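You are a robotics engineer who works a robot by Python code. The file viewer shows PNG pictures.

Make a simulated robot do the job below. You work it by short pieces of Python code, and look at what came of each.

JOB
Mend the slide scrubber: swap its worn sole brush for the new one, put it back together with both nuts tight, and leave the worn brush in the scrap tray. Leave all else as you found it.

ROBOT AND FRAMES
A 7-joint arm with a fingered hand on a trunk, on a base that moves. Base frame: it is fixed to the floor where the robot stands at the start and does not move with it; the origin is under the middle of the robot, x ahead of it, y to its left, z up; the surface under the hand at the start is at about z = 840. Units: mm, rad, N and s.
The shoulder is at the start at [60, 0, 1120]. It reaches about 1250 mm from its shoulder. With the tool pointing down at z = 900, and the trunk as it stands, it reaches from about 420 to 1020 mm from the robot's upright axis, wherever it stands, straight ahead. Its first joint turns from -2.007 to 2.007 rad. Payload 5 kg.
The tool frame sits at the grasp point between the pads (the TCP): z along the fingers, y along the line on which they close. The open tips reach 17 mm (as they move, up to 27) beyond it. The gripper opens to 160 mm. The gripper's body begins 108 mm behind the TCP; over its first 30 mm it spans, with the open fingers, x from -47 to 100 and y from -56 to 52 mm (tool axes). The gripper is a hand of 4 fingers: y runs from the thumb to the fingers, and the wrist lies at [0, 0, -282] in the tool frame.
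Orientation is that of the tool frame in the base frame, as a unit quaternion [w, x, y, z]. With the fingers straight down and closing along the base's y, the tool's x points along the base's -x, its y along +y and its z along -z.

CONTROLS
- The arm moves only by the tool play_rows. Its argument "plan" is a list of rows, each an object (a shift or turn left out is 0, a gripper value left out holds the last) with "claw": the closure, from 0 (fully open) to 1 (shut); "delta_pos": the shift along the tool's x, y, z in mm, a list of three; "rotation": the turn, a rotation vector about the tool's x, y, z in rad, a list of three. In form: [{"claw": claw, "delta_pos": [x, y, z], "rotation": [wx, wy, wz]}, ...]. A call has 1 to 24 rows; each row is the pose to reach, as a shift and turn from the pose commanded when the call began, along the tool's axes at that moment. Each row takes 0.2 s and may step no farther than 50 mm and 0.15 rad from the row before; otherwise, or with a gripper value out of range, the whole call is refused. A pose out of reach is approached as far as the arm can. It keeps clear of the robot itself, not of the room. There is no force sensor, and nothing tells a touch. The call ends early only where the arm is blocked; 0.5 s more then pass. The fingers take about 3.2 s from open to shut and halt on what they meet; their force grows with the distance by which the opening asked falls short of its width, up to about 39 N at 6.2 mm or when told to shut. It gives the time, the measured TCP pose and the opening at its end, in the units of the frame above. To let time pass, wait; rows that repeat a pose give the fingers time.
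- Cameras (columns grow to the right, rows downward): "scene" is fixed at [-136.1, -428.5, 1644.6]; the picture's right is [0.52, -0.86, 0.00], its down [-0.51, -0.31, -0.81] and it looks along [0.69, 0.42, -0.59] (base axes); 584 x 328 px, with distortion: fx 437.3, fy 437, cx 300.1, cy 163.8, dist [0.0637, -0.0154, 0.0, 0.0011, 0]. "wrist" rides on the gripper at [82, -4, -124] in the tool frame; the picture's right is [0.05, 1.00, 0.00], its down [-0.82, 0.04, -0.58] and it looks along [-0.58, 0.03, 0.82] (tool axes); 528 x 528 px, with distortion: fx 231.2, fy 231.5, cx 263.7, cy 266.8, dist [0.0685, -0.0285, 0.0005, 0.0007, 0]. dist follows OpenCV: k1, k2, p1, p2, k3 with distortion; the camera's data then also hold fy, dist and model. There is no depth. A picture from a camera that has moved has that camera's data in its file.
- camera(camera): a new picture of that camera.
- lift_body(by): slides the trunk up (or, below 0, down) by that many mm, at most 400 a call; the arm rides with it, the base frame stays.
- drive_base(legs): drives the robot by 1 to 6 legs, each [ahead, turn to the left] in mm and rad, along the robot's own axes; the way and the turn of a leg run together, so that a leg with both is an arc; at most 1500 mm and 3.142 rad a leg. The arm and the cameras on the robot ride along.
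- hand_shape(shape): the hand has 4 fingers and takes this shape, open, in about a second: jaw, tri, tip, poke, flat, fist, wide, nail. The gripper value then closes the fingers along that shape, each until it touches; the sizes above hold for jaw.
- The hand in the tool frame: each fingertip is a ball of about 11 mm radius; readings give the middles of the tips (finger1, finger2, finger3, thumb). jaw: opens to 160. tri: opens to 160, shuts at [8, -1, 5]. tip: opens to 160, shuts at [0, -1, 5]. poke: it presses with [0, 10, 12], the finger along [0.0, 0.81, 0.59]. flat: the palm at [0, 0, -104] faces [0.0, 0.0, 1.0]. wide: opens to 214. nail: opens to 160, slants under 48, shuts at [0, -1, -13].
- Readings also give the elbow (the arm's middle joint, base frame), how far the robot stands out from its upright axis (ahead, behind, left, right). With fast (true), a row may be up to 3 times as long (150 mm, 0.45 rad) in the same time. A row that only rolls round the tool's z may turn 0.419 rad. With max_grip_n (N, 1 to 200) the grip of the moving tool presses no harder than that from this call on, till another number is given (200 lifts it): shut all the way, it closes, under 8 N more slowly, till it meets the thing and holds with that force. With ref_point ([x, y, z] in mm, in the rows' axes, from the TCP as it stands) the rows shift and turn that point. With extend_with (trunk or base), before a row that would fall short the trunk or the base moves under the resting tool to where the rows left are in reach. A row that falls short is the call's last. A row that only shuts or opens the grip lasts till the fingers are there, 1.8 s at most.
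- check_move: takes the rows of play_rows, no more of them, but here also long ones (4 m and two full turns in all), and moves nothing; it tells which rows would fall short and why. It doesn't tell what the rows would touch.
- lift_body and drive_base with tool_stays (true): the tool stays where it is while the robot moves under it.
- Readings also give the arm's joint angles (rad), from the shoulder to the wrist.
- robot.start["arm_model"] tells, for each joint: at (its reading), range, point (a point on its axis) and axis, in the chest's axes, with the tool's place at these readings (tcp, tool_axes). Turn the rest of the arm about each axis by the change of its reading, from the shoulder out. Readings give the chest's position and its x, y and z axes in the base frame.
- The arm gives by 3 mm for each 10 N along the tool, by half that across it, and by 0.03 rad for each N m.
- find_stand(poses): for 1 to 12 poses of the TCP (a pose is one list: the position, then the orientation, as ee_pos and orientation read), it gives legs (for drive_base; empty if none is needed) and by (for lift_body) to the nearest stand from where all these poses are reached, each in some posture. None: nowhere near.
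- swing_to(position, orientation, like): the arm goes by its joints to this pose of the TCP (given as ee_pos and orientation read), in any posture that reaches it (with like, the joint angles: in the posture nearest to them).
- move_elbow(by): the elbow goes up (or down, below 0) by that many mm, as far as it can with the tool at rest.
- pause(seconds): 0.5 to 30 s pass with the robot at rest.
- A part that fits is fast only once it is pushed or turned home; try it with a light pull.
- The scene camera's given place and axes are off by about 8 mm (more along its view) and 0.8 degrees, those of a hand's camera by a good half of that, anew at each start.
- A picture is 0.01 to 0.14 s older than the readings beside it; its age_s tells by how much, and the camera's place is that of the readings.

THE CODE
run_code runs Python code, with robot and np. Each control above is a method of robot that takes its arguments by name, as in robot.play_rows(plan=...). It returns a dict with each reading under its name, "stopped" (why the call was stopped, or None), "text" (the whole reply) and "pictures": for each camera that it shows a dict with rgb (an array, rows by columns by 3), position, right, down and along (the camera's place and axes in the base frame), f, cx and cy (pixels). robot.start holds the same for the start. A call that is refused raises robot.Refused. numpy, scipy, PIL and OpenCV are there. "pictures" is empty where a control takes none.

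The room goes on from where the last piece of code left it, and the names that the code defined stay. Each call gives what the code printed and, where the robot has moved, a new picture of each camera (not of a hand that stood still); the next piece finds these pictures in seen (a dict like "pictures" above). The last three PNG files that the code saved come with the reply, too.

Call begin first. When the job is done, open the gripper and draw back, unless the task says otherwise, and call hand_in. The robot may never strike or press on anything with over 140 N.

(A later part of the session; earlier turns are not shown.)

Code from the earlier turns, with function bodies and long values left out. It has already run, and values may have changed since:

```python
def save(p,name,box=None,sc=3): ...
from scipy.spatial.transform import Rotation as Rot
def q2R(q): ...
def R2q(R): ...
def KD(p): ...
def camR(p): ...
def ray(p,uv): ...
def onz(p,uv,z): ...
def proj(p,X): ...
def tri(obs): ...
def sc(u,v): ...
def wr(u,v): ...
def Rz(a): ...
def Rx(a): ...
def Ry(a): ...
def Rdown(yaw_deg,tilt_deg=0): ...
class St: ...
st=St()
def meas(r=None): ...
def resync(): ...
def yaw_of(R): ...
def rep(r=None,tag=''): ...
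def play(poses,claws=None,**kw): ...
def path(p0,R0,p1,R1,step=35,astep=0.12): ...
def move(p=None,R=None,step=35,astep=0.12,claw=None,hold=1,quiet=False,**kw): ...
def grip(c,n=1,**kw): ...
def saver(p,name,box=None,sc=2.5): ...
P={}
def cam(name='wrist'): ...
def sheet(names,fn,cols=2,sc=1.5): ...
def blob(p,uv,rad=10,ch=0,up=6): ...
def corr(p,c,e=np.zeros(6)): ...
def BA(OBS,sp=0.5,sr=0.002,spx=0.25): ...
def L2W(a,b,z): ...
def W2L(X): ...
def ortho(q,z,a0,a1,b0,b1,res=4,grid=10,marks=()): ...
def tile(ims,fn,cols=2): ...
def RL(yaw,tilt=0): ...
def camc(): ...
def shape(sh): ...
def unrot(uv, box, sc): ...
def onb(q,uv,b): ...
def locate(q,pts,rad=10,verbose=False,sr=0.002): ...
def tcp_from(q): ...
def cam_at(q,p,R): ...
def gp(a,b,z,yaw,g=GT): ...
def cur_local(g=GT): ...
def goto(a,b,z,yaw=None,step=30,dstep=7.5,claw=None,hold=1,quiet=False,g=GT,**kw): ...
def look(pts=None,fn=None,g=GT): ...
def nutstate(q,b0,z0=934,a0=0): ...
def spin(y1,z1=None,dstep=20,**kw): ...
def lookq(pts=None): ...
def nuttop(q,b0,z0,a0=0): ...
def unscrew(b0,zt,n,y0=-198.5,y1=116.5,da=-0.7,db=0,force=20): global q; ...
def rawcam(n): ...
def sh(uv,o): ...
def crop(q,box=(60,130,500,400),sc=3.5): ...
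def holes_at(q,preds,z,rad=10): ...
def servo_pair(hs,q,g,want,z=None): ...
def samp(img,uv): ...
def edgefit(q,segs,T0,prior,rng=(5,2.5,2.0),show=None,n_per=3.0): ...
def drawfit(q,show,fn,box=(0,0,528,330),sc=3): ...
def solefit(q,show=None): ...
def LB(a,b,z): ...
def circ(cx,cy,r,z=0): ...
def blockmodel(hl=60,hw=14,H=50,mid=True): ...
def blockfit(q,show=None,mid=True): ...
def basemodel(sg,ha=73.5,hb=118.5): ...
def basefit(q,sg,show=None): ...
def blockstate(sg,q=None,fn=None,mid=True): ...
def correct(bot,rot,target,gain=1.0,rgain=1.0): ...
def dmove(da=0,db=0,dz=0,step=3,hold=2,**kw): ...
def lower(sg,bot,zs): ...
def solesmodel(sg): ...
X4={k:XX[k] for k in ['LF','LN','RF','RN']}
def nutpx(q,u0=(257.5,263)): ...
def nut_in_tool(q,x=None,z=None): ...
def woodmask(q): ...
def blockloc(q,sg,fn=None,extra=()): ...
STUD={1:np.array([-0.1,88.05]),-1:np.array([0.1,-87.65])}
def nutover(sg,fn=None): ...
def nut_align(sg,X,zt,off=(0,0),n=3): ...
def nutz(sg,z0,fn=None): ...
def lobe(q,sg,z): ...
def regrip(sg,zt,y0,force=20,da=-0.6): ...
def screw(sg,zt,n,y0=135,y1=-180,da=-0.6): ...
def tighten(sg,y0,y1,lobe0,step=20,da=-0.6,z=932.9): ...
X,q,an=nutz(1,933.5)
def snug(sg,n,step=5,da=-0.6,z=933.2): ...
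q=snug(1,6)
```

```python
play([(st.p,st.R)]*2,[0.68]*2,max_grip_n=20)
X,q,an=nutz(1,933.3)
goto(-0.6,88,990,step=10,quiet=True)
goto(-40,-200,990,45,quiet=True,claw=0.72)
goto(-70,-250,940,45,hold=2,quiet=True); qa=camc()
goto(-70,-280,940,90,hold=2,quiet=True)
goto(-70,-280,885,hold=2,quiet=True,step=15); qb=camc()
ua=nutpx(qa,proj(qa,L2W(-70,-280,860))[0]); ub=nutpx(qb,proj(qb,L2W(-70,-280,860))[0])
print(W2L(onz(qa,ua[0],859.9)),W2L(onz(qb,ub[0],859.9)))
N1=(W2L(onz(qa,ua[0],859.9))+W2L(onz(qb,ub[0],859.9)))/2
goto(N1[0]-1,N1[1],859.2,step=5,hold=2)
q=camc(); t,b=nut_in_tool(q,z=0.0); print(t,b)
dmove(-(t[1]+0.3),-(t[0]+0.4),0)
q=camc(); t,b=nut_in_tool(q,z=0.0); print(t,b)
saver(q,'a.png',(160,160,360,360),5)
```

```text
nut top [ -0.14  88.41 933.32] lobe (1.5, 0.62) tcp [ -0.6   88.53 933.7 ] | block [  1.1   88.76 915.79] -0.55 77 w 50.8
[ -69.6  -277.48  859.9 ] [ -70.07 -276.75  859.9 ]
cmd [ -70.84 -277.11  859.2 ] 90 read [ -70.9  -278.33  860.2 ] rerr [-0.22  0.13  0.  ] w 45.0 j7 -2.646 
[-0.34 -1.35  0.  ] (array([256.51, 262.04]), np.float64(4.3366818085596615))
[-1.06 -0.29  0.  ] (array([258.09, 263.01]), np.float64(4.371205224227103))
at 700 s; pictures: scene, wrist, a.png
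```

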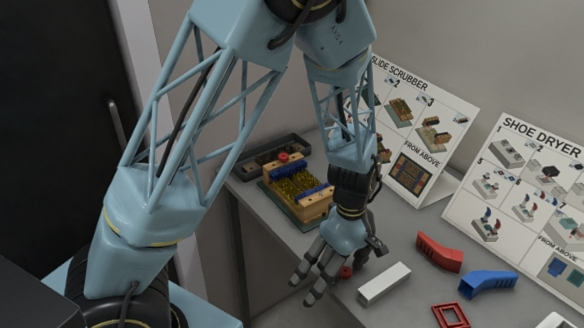

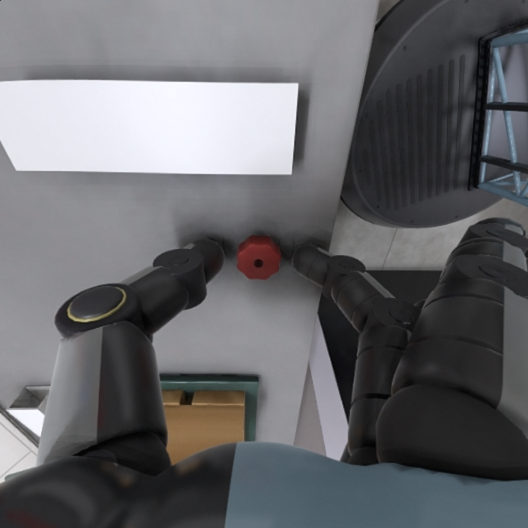

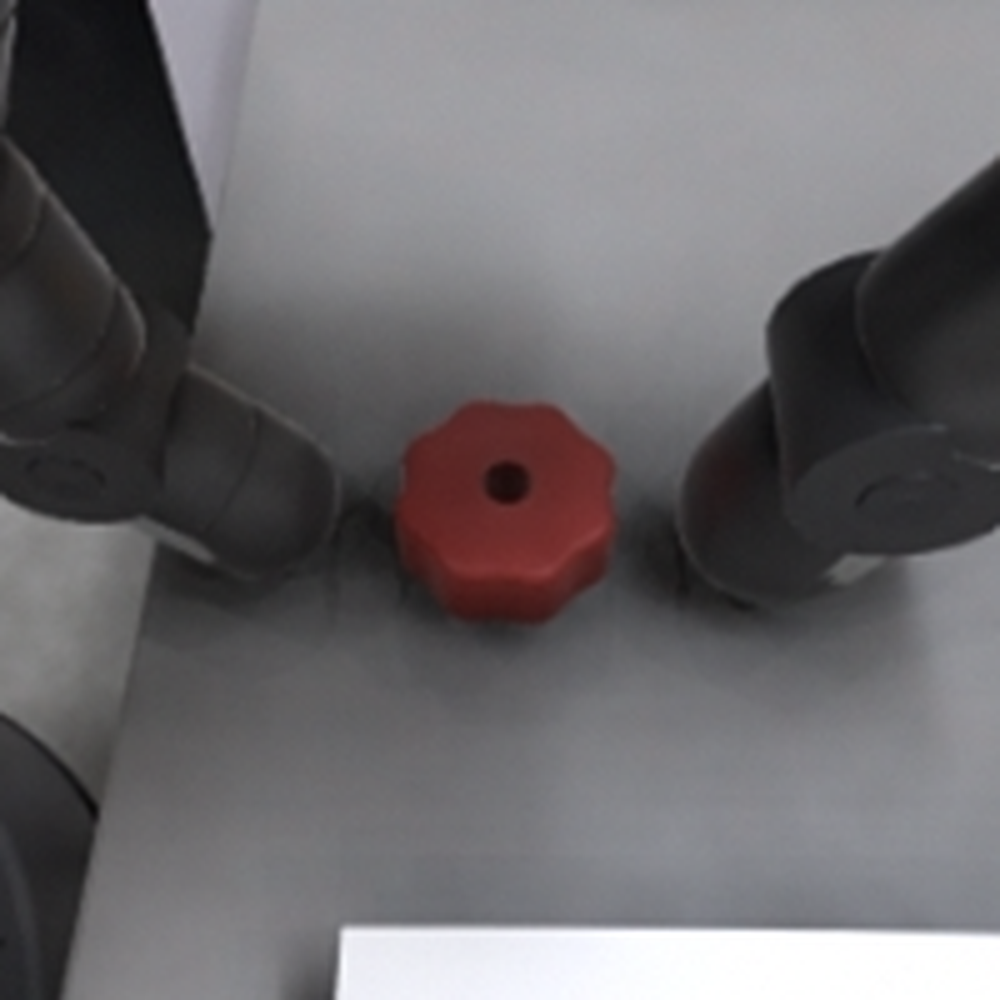

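```python
r=grip(1.0,n=2,max_grip_n=20); print(r['fingertips'])
dmove(0,0,25,step=6)
q=camc(); t,b=nut_in_tool(q,x=-0.4); print(t,b)
l=cur_local(); goto(l[0],l[1],985,quiet=True)
GN=np.array([-0.4,t[1],0])
goto(-0.3,-87.7,985,g=GN,quiet=True)
goto(-0.3,-87.7,951,g=GN,step=8,hold=2)
X,q,t=nutover(-1)
X=nut_align(-1,X,948.5,(-0.3,0))
X,q,t=nutover(-1,'a.png')
```

```text
grip t 701.9 pos [ 472.4 -166.2  859.6] yaw 65.3 err [-0.6  -1.59  0.4 ] rerr [-0.22  0.13  0.  ] w 24.1 j7 -2.648  
[[30.0, 107.3, -0.9], [0.4, 21.1, 5.8], [-29.5, 106.0, -0.3], [0.2, -24.4, 3.0]]
[-0.4  -0.41 -2.16] (array([257.89, 264.02]), np.float64(4.366145371594481))
cmd [ -0.3 -87.7 951. ] 90 read [ -0.37 -87.26 949.9 ] rerr [-0.1  -0.06  0.  ] w 24.1 j7 -2.407 
nut top [  0.9  -88.13 952.45] in tool [-0.4  -0.54 -2.08] | block [ -0.67 -88.62 913.61] -0.37 65 0.1
nut top [  0.67 -88.15 950.41] in tool [-0.4  -0.55 -2.08] | block [ -1.15 -88.31 914.58] -0.35 64 0.1
nut top [ -0.09 -87.42 948.05] in tool [-0.4  -0.54 -2.1 ] | block [ -0.9  -88.41 914.82] -0.29 62 0.11
nut top [ -0.09 -87.42 948.03] in tool [-0.4  -0.54 -2.08] | block [ -0.9  -88.41 914.83] -0.29 62 0.12
at 710 s; pictures: scene, wrist, a.png
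```

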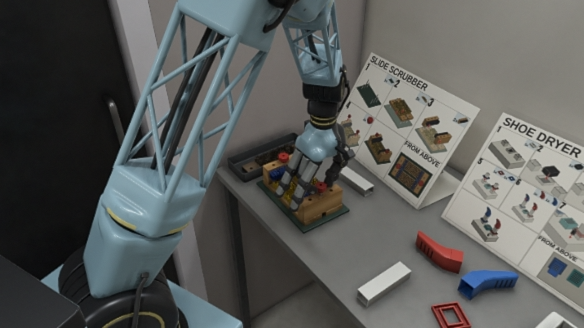

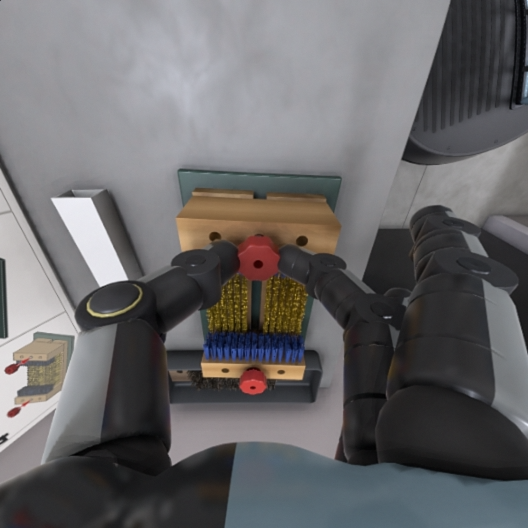

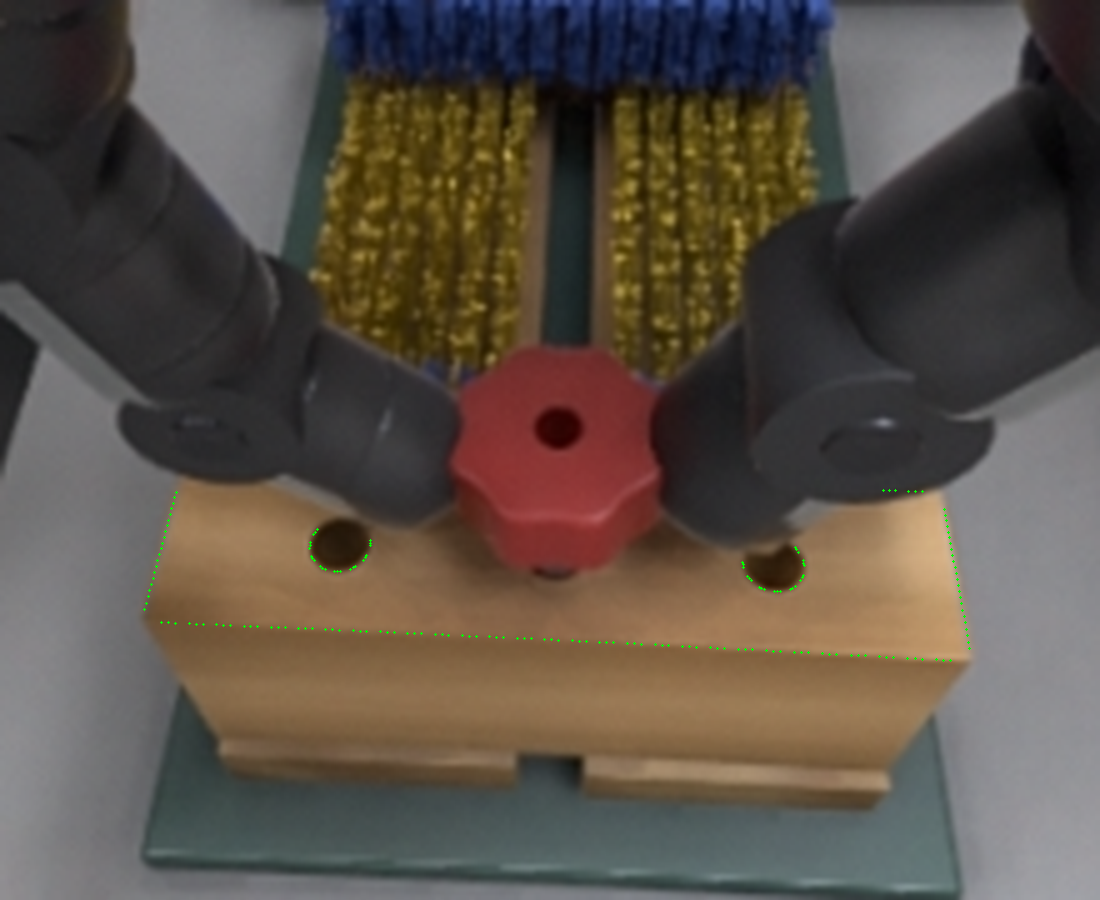

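```python
print(cur_local(GN),st.yaw,st.last['width'],st.last['time_s'])
X,q,t=nutover(-1)
if np.linalg.norm(X[:2]-STUD[-1])<1.2 and 946<X[2]<951:
    zc=X[2]; db=-0.5
    for z in [944.5,941.5,939]:
        dmove(0,db,z-zc,step=1.5); zc=z; db=0
        X,q,t=nutover(-1,'a.png')
        if X[2]-z>2: print('held'); break
```

```text
[ -2.01 -86.88 945.14] 90 24.1 709.8
nut top [ -0.08 -87.42 948.04] in tool [-0.4  -0.55 -2.09] | block [ -0.9  -88.41 914.83] -0.28 62 0.12
nut top [ -0.39 -88.31 944.  ] in tool [-0.4  -0.54 -2.08] | block [ -1.87 -87.39 915.06] -0.28 55 0.12
nut top [ -0.58 -88.82 941.03] in tool [-0.4  -0.55 -2.  ] | block [ -1.13 -88.65 915.54] -0.3 53 0.12
nut top [  0.47 -88.26 938.73] in tool [-0.4  -0.86 -2.05] | block [ -1.44 -87.59 915.62] -0.26 53 0.15
at 713 s; pictures: scene, wrist, a.png
```

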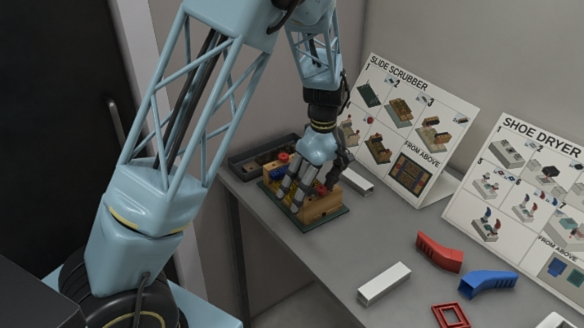

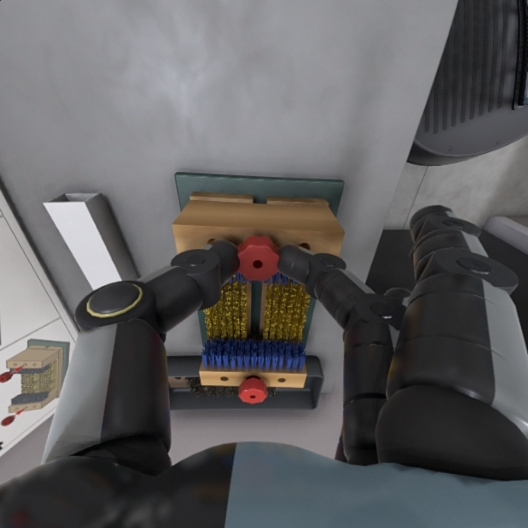

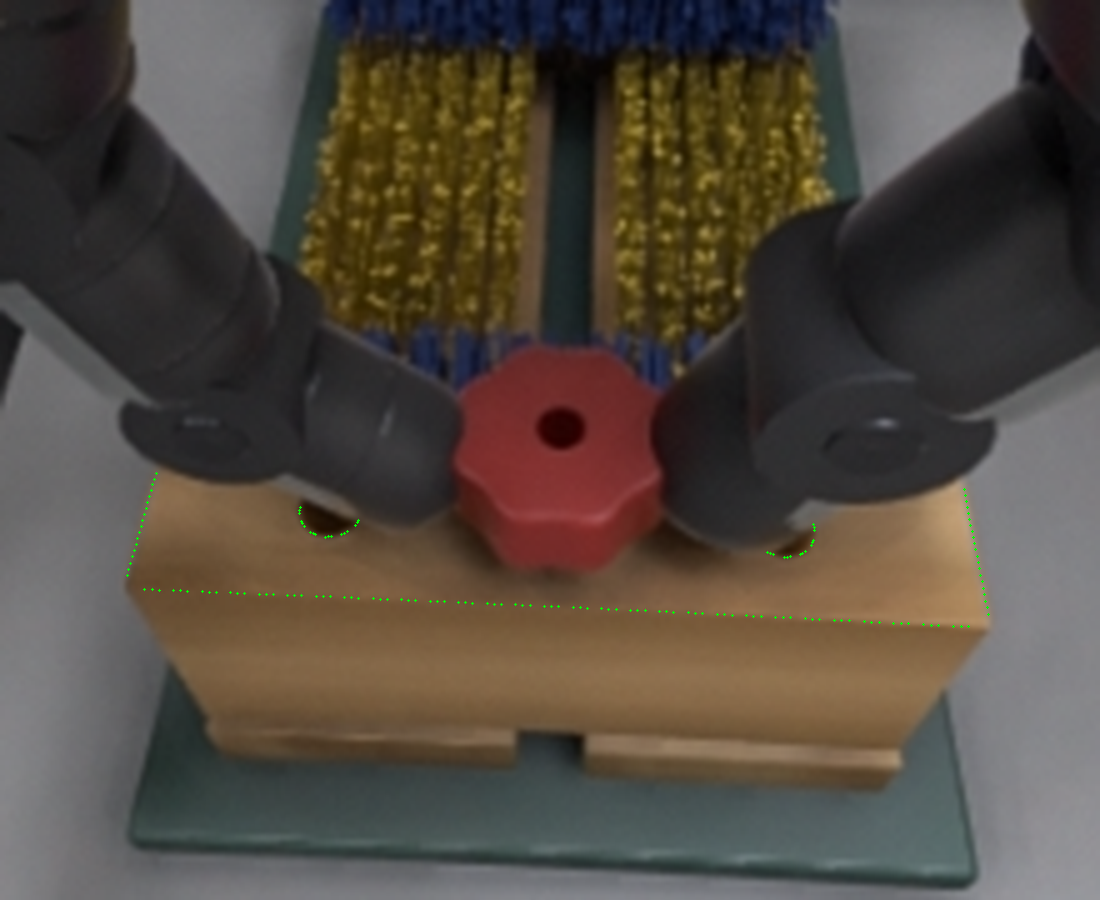

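```python
GN=np.array([-0.5,-0.7,0]); l=cur_local(GN); print(l,st.yaw)
goto(-1.8,-87.6,l[2]-1.5,g=GN,hold=1,quiet=True)
X,q,an=nutz(-1,938)
goto(-1.8,-87.8,l[2]-2.2,-180,g=GN,hold=2)
X,q,an=nutz(-1,937.5,'a.png')
goto(-1.8,-87.8,l[2]+2.0,g=GN,hold=2)
X,q,an=nutz(-1,937.5)
```

```text
[ -1.72 -87.28 936.1 ] 90
nut top [  0.37 -87.65 937.74] lobe (21.2, 0.66) tcp [ -0.41 -88.72 936.28] | block [ -0.91 -88.29 914.58] -0.26 52 w 23.6
cmd [ -1.8 -87.8 933.9] -180 read [ -1.47 -87.49 935.9 ] rerr [-0.14 -0.09 -0.21] w 24.1 j7 1.597 
nut top [  0.1  -87.78 936.27] lobe (23.1, 0.45) tcp [  1.3  -88.75 935.1 ] | block [ -0.61 -87.32 915.2 ] -0.31 72 w 24.1
cmd [ -1.8 -87.8 938.1] -180 read [ -1.59 -88.43 936.6 ] rerr [-0.22  0.05 -0.07] w 23.8 j7 1.599 
nut top [  0.1  -87.77 936.28] lobe (24.2, 0.46) tcp [  1.19 -88.9  935.85] | block [ -1.17 -86.21 914.92] -0.3 67 w 23.8
at 722 s; pictures: scene, wrist, a.png
```

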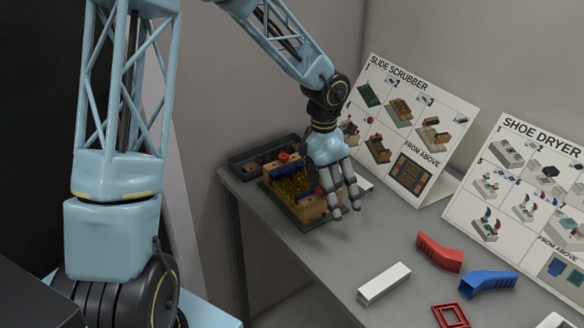

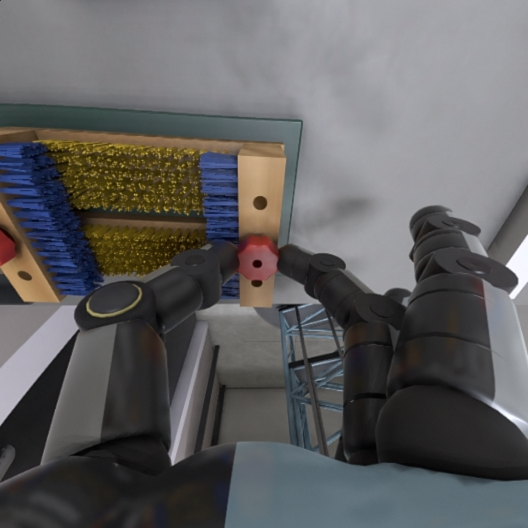

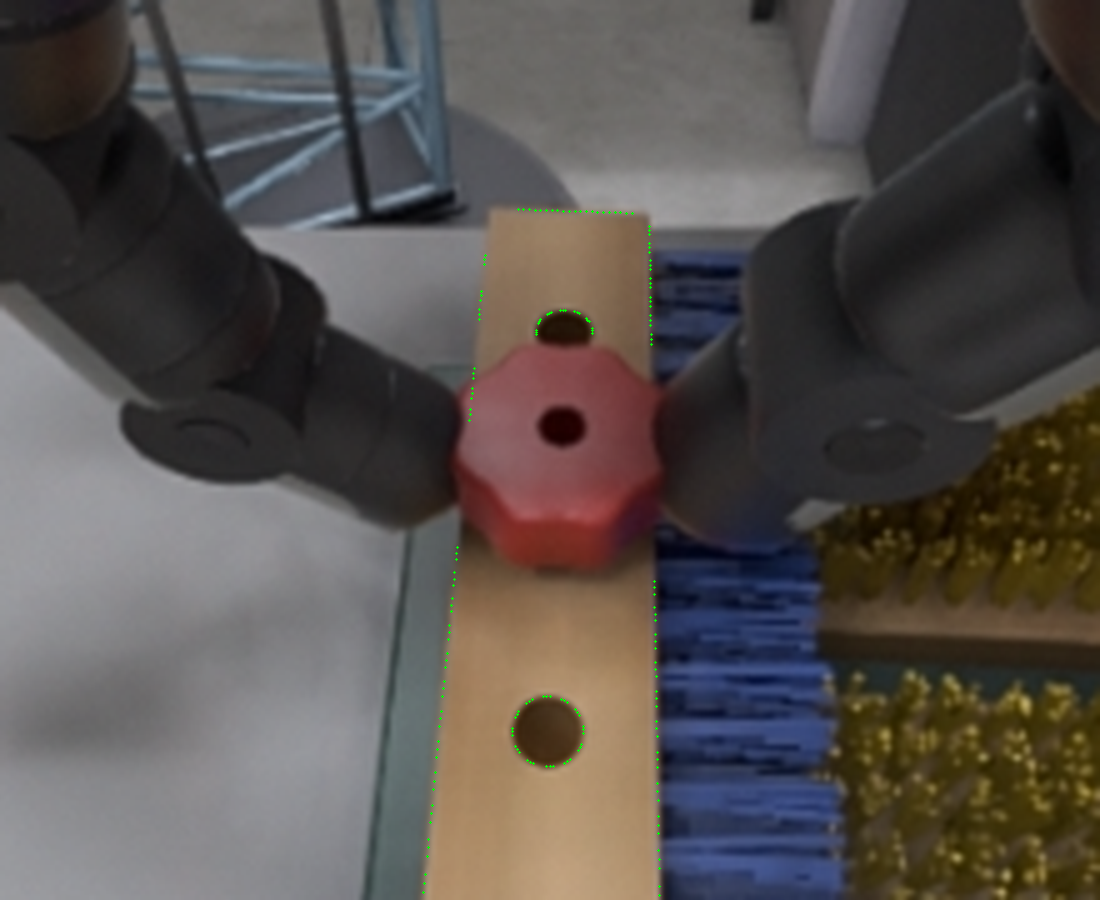

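```python
def screw(sg,zt,n,y0,y1,da):
    for i in range(n):
        regrip(sg,zt,y0,da=da)
        r=goto(da,STUD[sg][1],max(zt-1.7,932.8),y1,hold=2,quiet=True)
        X,q,an=nutz(sg,zt-0.9,'a.png')
        print('  j7',r['joint angles'][6],'arm lag %.2f'%np.degrees(Rot.from_matrix(meas()[1]@st.R.T).as_rotvec())[2])
        if r['stopped'] or X is None: break
        d=zt-X[2]; zt=X[2]
        if d<0.4: print('little progress'); break
    return zt,an
zt,an=screw(-1,936.3,3,90,-225,-1.7)
```

```text
nut top [  0.29 -87.46 935.48] lobe (23.0, 0.66) tcp [ -0.63 -89.38 935.06] | block [ -1.01 -87.84 914.98] -0.51 59 w 23.6
  j7 2.241 arm lag -0.05
nut top [  0.25 -87.5  934.79] lobe (23.6, 0.7) tcp [  0.32 -89.28 933.59] | block [ -0.61 -89.59 915.2 ] -0.53 52 w 21.8
  j7 2.234 arm lag -0.30
nut top [  0.26 -87.49 934.13] lobe (24.6, 0.68) tcp [  0.12 -88.96 932.96] | block [ -1.73 -89.21 914.36] -0.44 54 w 22.6
  j7 2.222 arm lag -0.05
at 776 s; pictures: scene, wrist, a.png
```

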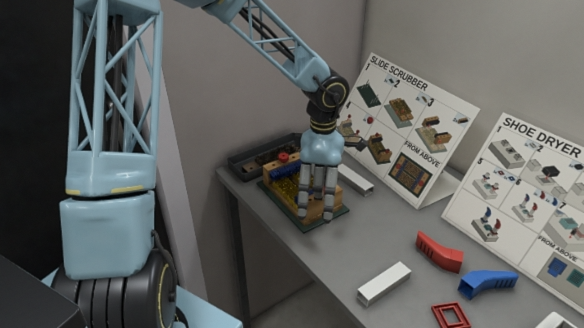

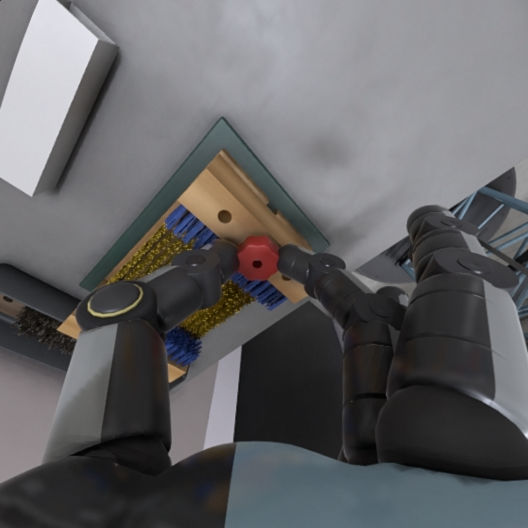

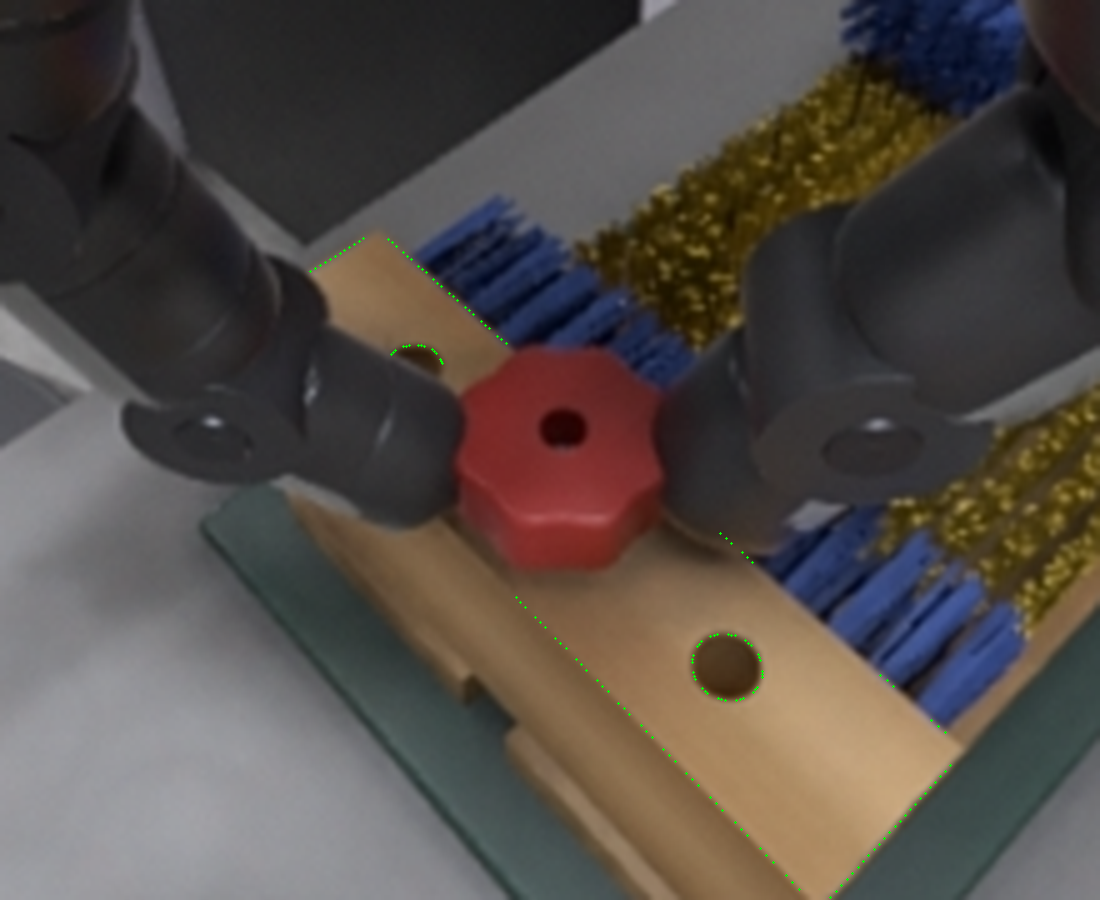

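```python
def tighten2(sg,y1,lobe0,step,da,z=933.1,armstop=0.8):
    y0=st.yaw; y=y0
    while y>y1+1:
        y=max(y-step,y1)
        r=goto(da,STUD[sg][1],z,y,dstep=5,hold=2,quiet=True)
        q=camc(); q2,pb,yw,n,e=blockloc(q,sg)
        an=lobe(q2,sg,933.7); ex=(lobe0+y-y0)%45; lag=(an[0]-ex+22.5)%45-22.5
        rerr=np.degrees(Rot.from_matrix(meas()[1]@st.R.T).as_rotvec())[2]
        print('yaw',y,'lobe',an,'lag %.1f'%lag,'arm lag %.2f'%rerr,'block',pb[:2],round(yw,2),'w',r['width'],r['stopped'] or '')
        if r['stopped'] or abs(lag)>10 or abs(yw)>1.8 or rerr>armstop: break
    return q2,an
regrip(-1,934,90,force=200,da=-1.7)
X,q,an=nutz(-1,934)
q,an=tighten2(-1,-225,an[0],20,-1.7)
saver(q,'a.png',(150,170,370,350),5)
```

```text
nut top [  0.39 -87.65 934.48] lobe (24.1, 0.47) tcp [ -1.13 -88.55 932.67] | block [ -0.17 -87.46 915.55] -0.38 52 w 22.9
yaw 70 lobe (3.6, 0.58) lag -0.5 arm lag 0.03 block [ -0.66 -88.82] -0.38 w 23.0 
yaw 50 lobe (26.9, 0.55) lag -2.2 arm lag 0.29 block [ -0.91 -87.97] -0.28 w 23.0 
yaw 30 lobe (8.8, 0.47) lag -0.3 arm lag 0.02 block [ -0.34 -87.37] -0.39 w 23.0 
yaw 10 lobe (35.3, 0.79) lag 1.2 arm lag 0.16 block [ -1.   -87.74] -0.39 w 22.7 
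yaw -10 lobe (12.8, 0.64) lag -1.3 arm lag 0.06 block [ -0.16 -88.29] -0.32 w 22.7 
yaw -30 lobe (39.8, 0.58) lag 0.7 arm lag 0.13 block [ -2.56 -87.65] -0.48 w 22.7 
yaw -50 lobe (20.3, 0.66) lag 1.2 arm lag 0.02 block [  0.36 -88.47] -0.41 w 22.8 
yaw -70 lobe (43.6, 0.63) lag -0.5 arm lag -0.03 block [  0.61 -88.8 ] -0.22 w 22.7 
yaw -90 lobe (23.3, 0.6) lag -0.8 arm lag -0.16 block [ -1.41 -87.44] -0.35 w 22.7 
yaw -110 lobe (6.3, 0.59) lag 2.2 arm lag -0.07 block [ -1.02 -87.8 ] -0.05 w 22.7 
yaw -130 lobe (30.6, 0.58) lag 1.5 arm lag 0.04 block [ -1.6  -87.09] -0.38 w 22.7 
yaw -150 lobe (12.9, 0.53) lag 3.8 arm lag -0.09 block [ -1.78 -88.1 ] -0.59 w 22.7 
yaw -170 lobe (36.1, 0.69) lag 2.0 arm lag 0.16 block [ -0.57 -88.06] -0.53 w 22.7 
yaw -190 lobe (15.4, 0.62) lag 1.3 arm lag 0.31 block [ -1.26 -88.73] -0.5 w 22.7 
yaw -210 lobe (40.0, 0.43) lag 0.9 arm lag 0.13 block [ -0.79 -88.06] -0.64 w 22.4 
yaw -225 lobe (26.3, 0.72) lag 2.2 arm lag 0.27 block [  0.21 -87.77] -0.63 w 22.4
at 807 s; pictures: scene, wrist, a.png
```

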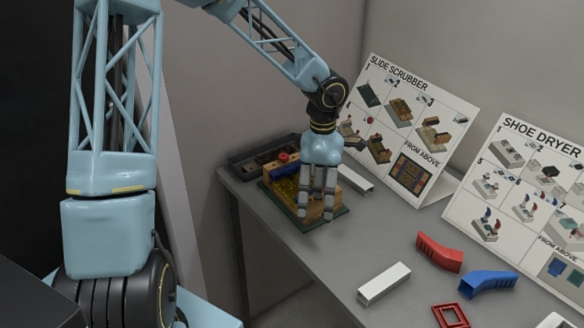

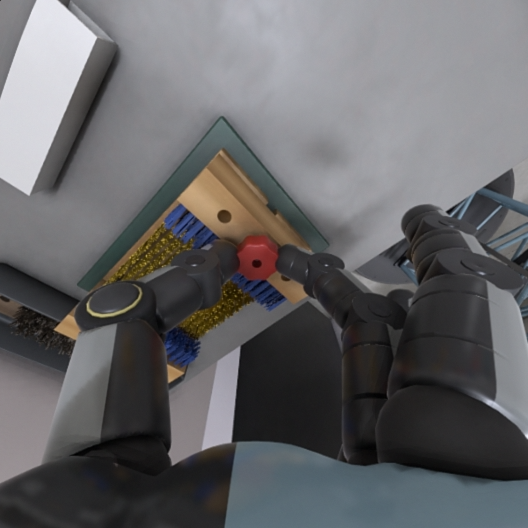

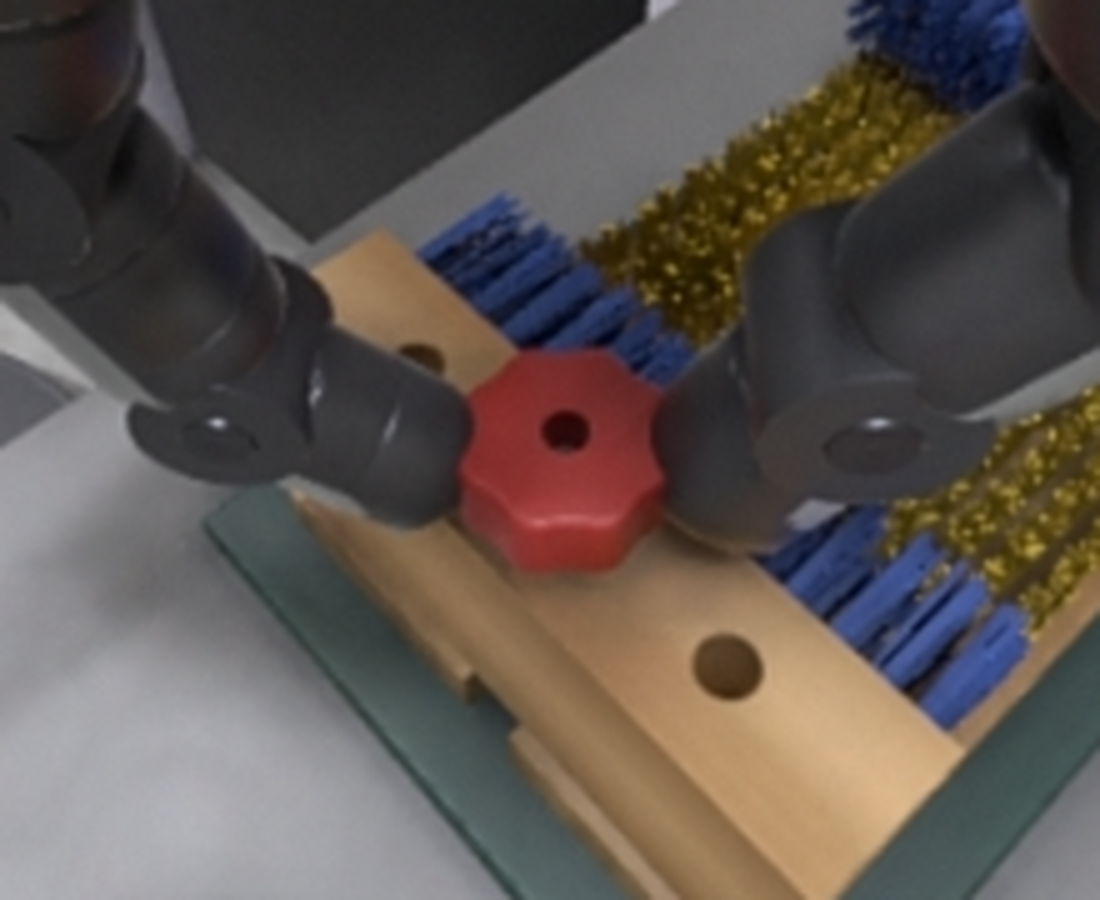

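```python
regrip(-1,934,90,force=200,da=-1.7)
X,q,an=nutz(-1,933.6)
q,an=tighten2(-1,10,an[0],10,-1.7,armstop=1.1)
print('fine steps from',st.yaw)
n=int((st.yaw+40)/5); prev=an[0]; slow=0; hi=0
for i in range(n):
    r=goto(-1.7,STUD[-1][1],933.2,st.yaw-5,dstep=2.5,hold=2,quiet=True)
    q=camc(); q2,pb,yw,k,e=blockloc(q,-1); an=lobe(q2,-1,933.7)
    rerr=np.degrees(Rot.from_matrix(meas()[1]@st.R.T).as_rotvec())[2]
    adv=round(-((an[0]-prev+22.5)%45-22.5),1); prev=an[0]
    print('yaw',st.yaw,'lobe',an,'adv',adv,'arm lag %.2f'%rerr,'block',pb[:2],round(yw,2),'w',r['width'],r['stopped'] or '')
    slow=slow+1 if adv<1.5 else 0; hi=hi+1 if rerr>1.35 else 0
    if r['stopped'] or abs(yw)>2 or slow>=2 or hi>=2: break
saver(q2,'a.png',(150,170,370,350),5)
```

```text
nut top [  0.69 -87.65 933.89] lobe (24.8, 0.46) tcp [ -1.19 -88.43 933.6 ] | block [ -1.03 -88.26 914.5 ] -0.43 46 w 24.0
yaw 80 lobe (17.2, 0.48) lag 2.4 arm lag 0.60 block [ -0.24 -87.5 ] -0.34 w 24.0 
yaw 70 lobe (8.0, 0.51) lag 3.2 arm lag 0.55 block [ -1.47 -88.28] -1.0 w 24.5 
yaw 60 lobe (0.8, 0.69) lag 6.0 arm lag 0.39 block [ -1.54 -88.46] -0.94 w 24.5 
yaw 50 lobe (33.0, 0.49) lag 3.2 arm lag 0.52 block [ -0.79 -89.44] -0.48 w 24.6 
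yaw 40 lobe (24.0, 0.67) lag 4.2 arm lag 0.85 block [ -0.31 -88.9 ] -0.33 w 24.6 
yaw 30 lobe (17.5, 0.58) lag 7.7 arm lag 0.48 block [ -2.09 -87.63] -0.62 w 24.6 
yaw 20 lobe (4.7, 0.6) lag 4.9 arm lag 0.62 block [ -0.65 -88.23] -0.62 w 24.6 
yaw 10 lobe (41.9, 0.79) lag 7.1 arm lag 0.86 block [ -1.69 -87.67] -0.54 w 24.6 
fine steps from 10
yaw 5 lobe (38.6, 0.74) adv 3.3 arm lag 0.99 block [ -0.35 -88.18] -0.58 w 24.6 
yaw 0 lobe (35.0, 0.61) adv 3.6 arm lag 1.32 block [ -1.4  -87.08] -0.58 w 24.3 
yaw -5 lobe (29.7, 0.49) adv 5.3 arm lag 1.15 block [ -0.78 -89.12] -0.64 w 24.3 
yaw -10 lobe (23.0, 0.53) adv 6.7 arm lag 1.14 block [ -0.3  -87.52] -0.69 w 24.3 
yaw -15 lobe (17.9, 0.61) adv 5.1 arm lag 1.11 block [ -1.33 -89.37] -0.79 w 24.3 
yaw -20 lobe (14.3, 0.69) adv 3.6 arm lag 1.06 block [ -0.72 -87.86] -0.74 w 24.6 
yaw -25 lobe (10.5, 0.7) adv 3.8 arm lag 1.34 block [ -0.65 -86.9 ] -0.85 w 24.6 
yaw -30 lobe (6.4, 0.68) adv 4.1 arm lag 1.26 block [ -0.81 -88.08] -0.72 w 24.6 
yaw -35 lobe (1.9, 0.65) adv 4.5 arm lag 1.44 block [ -0.72 -88.7 ] -0.77 w 24.6 
yaw -40 lobe (42.2, 0.59) adv 4.7 arm lag 1.41 block [ -0.03 -87.85] -0.67 w 24.6
at 833 s; pictures: scene, wrist, a.png
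```

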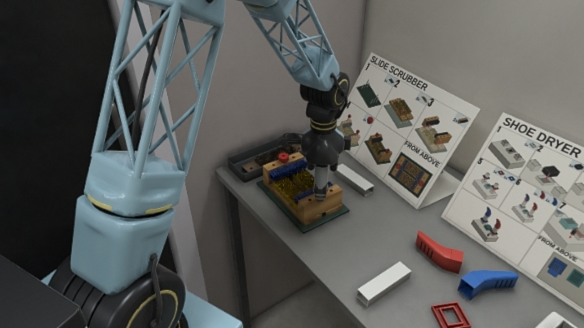

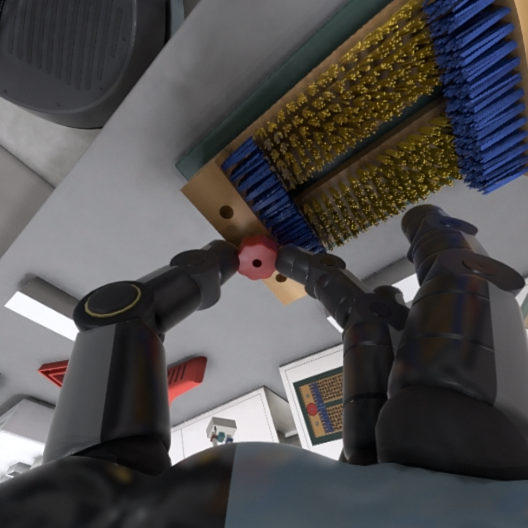

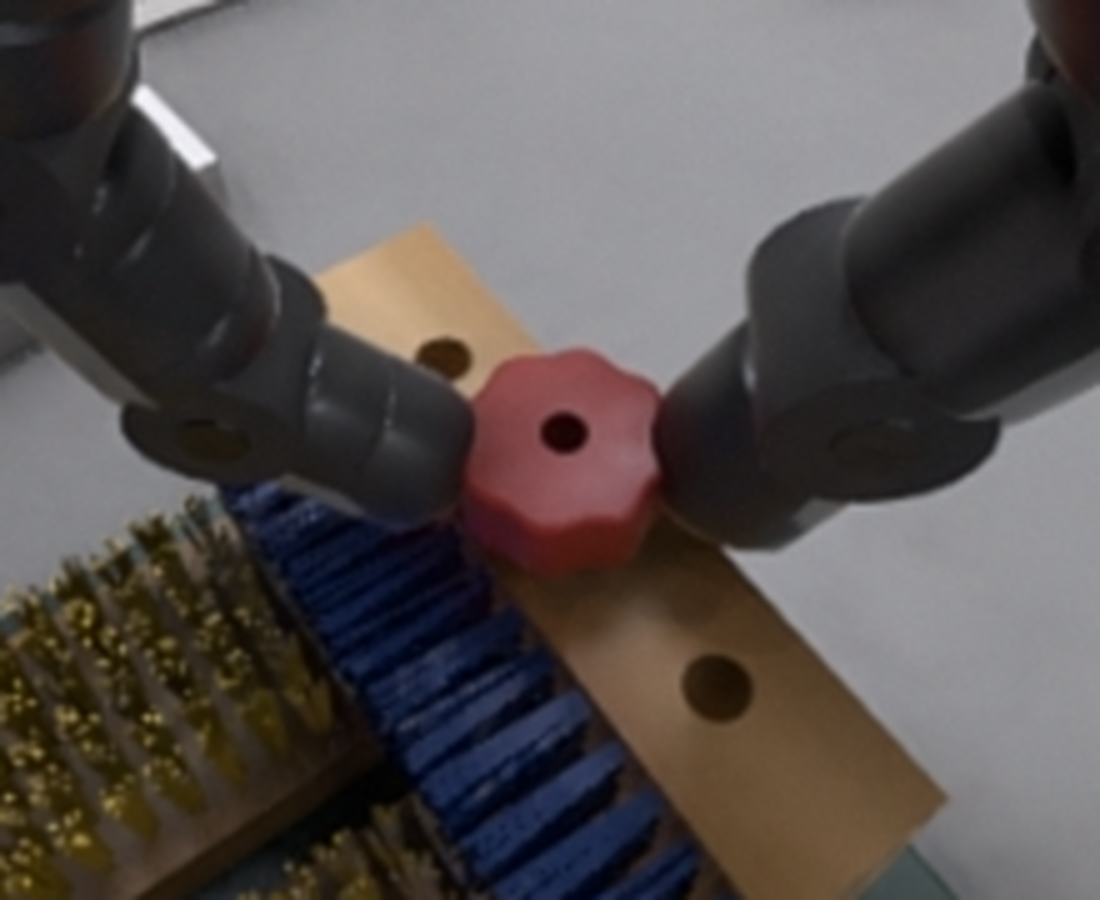

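```python
play([(st.p,st.R)]*2,[0.68]*2,max_grip_n=20)
X,q,an=nutz(-1,933.3)
goto(-1.7,-87.7,1030,step=12,quiet=True)
shape('jaw')
goto(0,-90,1030,30,quiet=True)
move(L2W(0,-115,1000),RL(75,-38),astep=0.13,quiet=True)
move(L2W(0,-115,955),RL(75,-38),hold=2)
qs=camc(); saver(qs,'a.png',(100,80,430,400),4)
move(L2W(0,-110,1040),RL(70,-15),quiet=True)
move([640,-10,1110],Rdown(-25),astep=0.13,hold=2); st.yaw=-0.25
qf=camc(); qf,e=locate(qf,X4,verbose=True); print(e[:3],np.degrees(e[3:]))
for sg in (1,-1): print(sg,blockloc(qf,sg)[1:3],lobe(qf,sg,933.5))
tile([crop(P['a'],(0,20,528,300),3),crop(qf,(0,20,528,300),3)],'b.png',1)
```

```text
nut top [  0.27 -87.44 934.41] lobe (44.0, 0.6) tcp [  0.75 -86.57 933.75] | block [  0.06 -87.72 913.46] -0.72 63 w 51.4
jaw 159.8 [[29.4, 91.5, 6.7], [0.4, 89.1, 6.6], [-30.2, 91.1, 6.2], [-0.2, -88.3, 6.4]]
 t 843.8 pos [605.3 -48.2 951.8] yaw 50.1 err [-0.06 -1.14 -3.2 ] rerr [-0.   -0.27 -0.12] w 159.8 j7 -2.916  
 t 847.6 pos [ 640.    -9.3 1110.2] yaw -25.2 err [0.  0.7 0.2] rerr [-0.09  0.14 -0.18] w 159.8 j7 -0.976  
['LF', 'LN', 'RF', 'RN'] [ 0.08  0.01 -0.09 -0.1   0.19  0.1  -0.14  0.01]
[ 1.12  0.55 -0.13] [-0.04 -0.02  0.28]
1 (array([ -0.19,  87.85, 915.22]), np.float64(-0.24635202712551213)) (1.0, 0.39)
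-1 (array([ -0.25, -87.52, 915.1 ]), np.float64(-0.1218954145191307)) (44.3, 0.49)
at 848 s; pictures: scene, wrist, a.png, b.png
```

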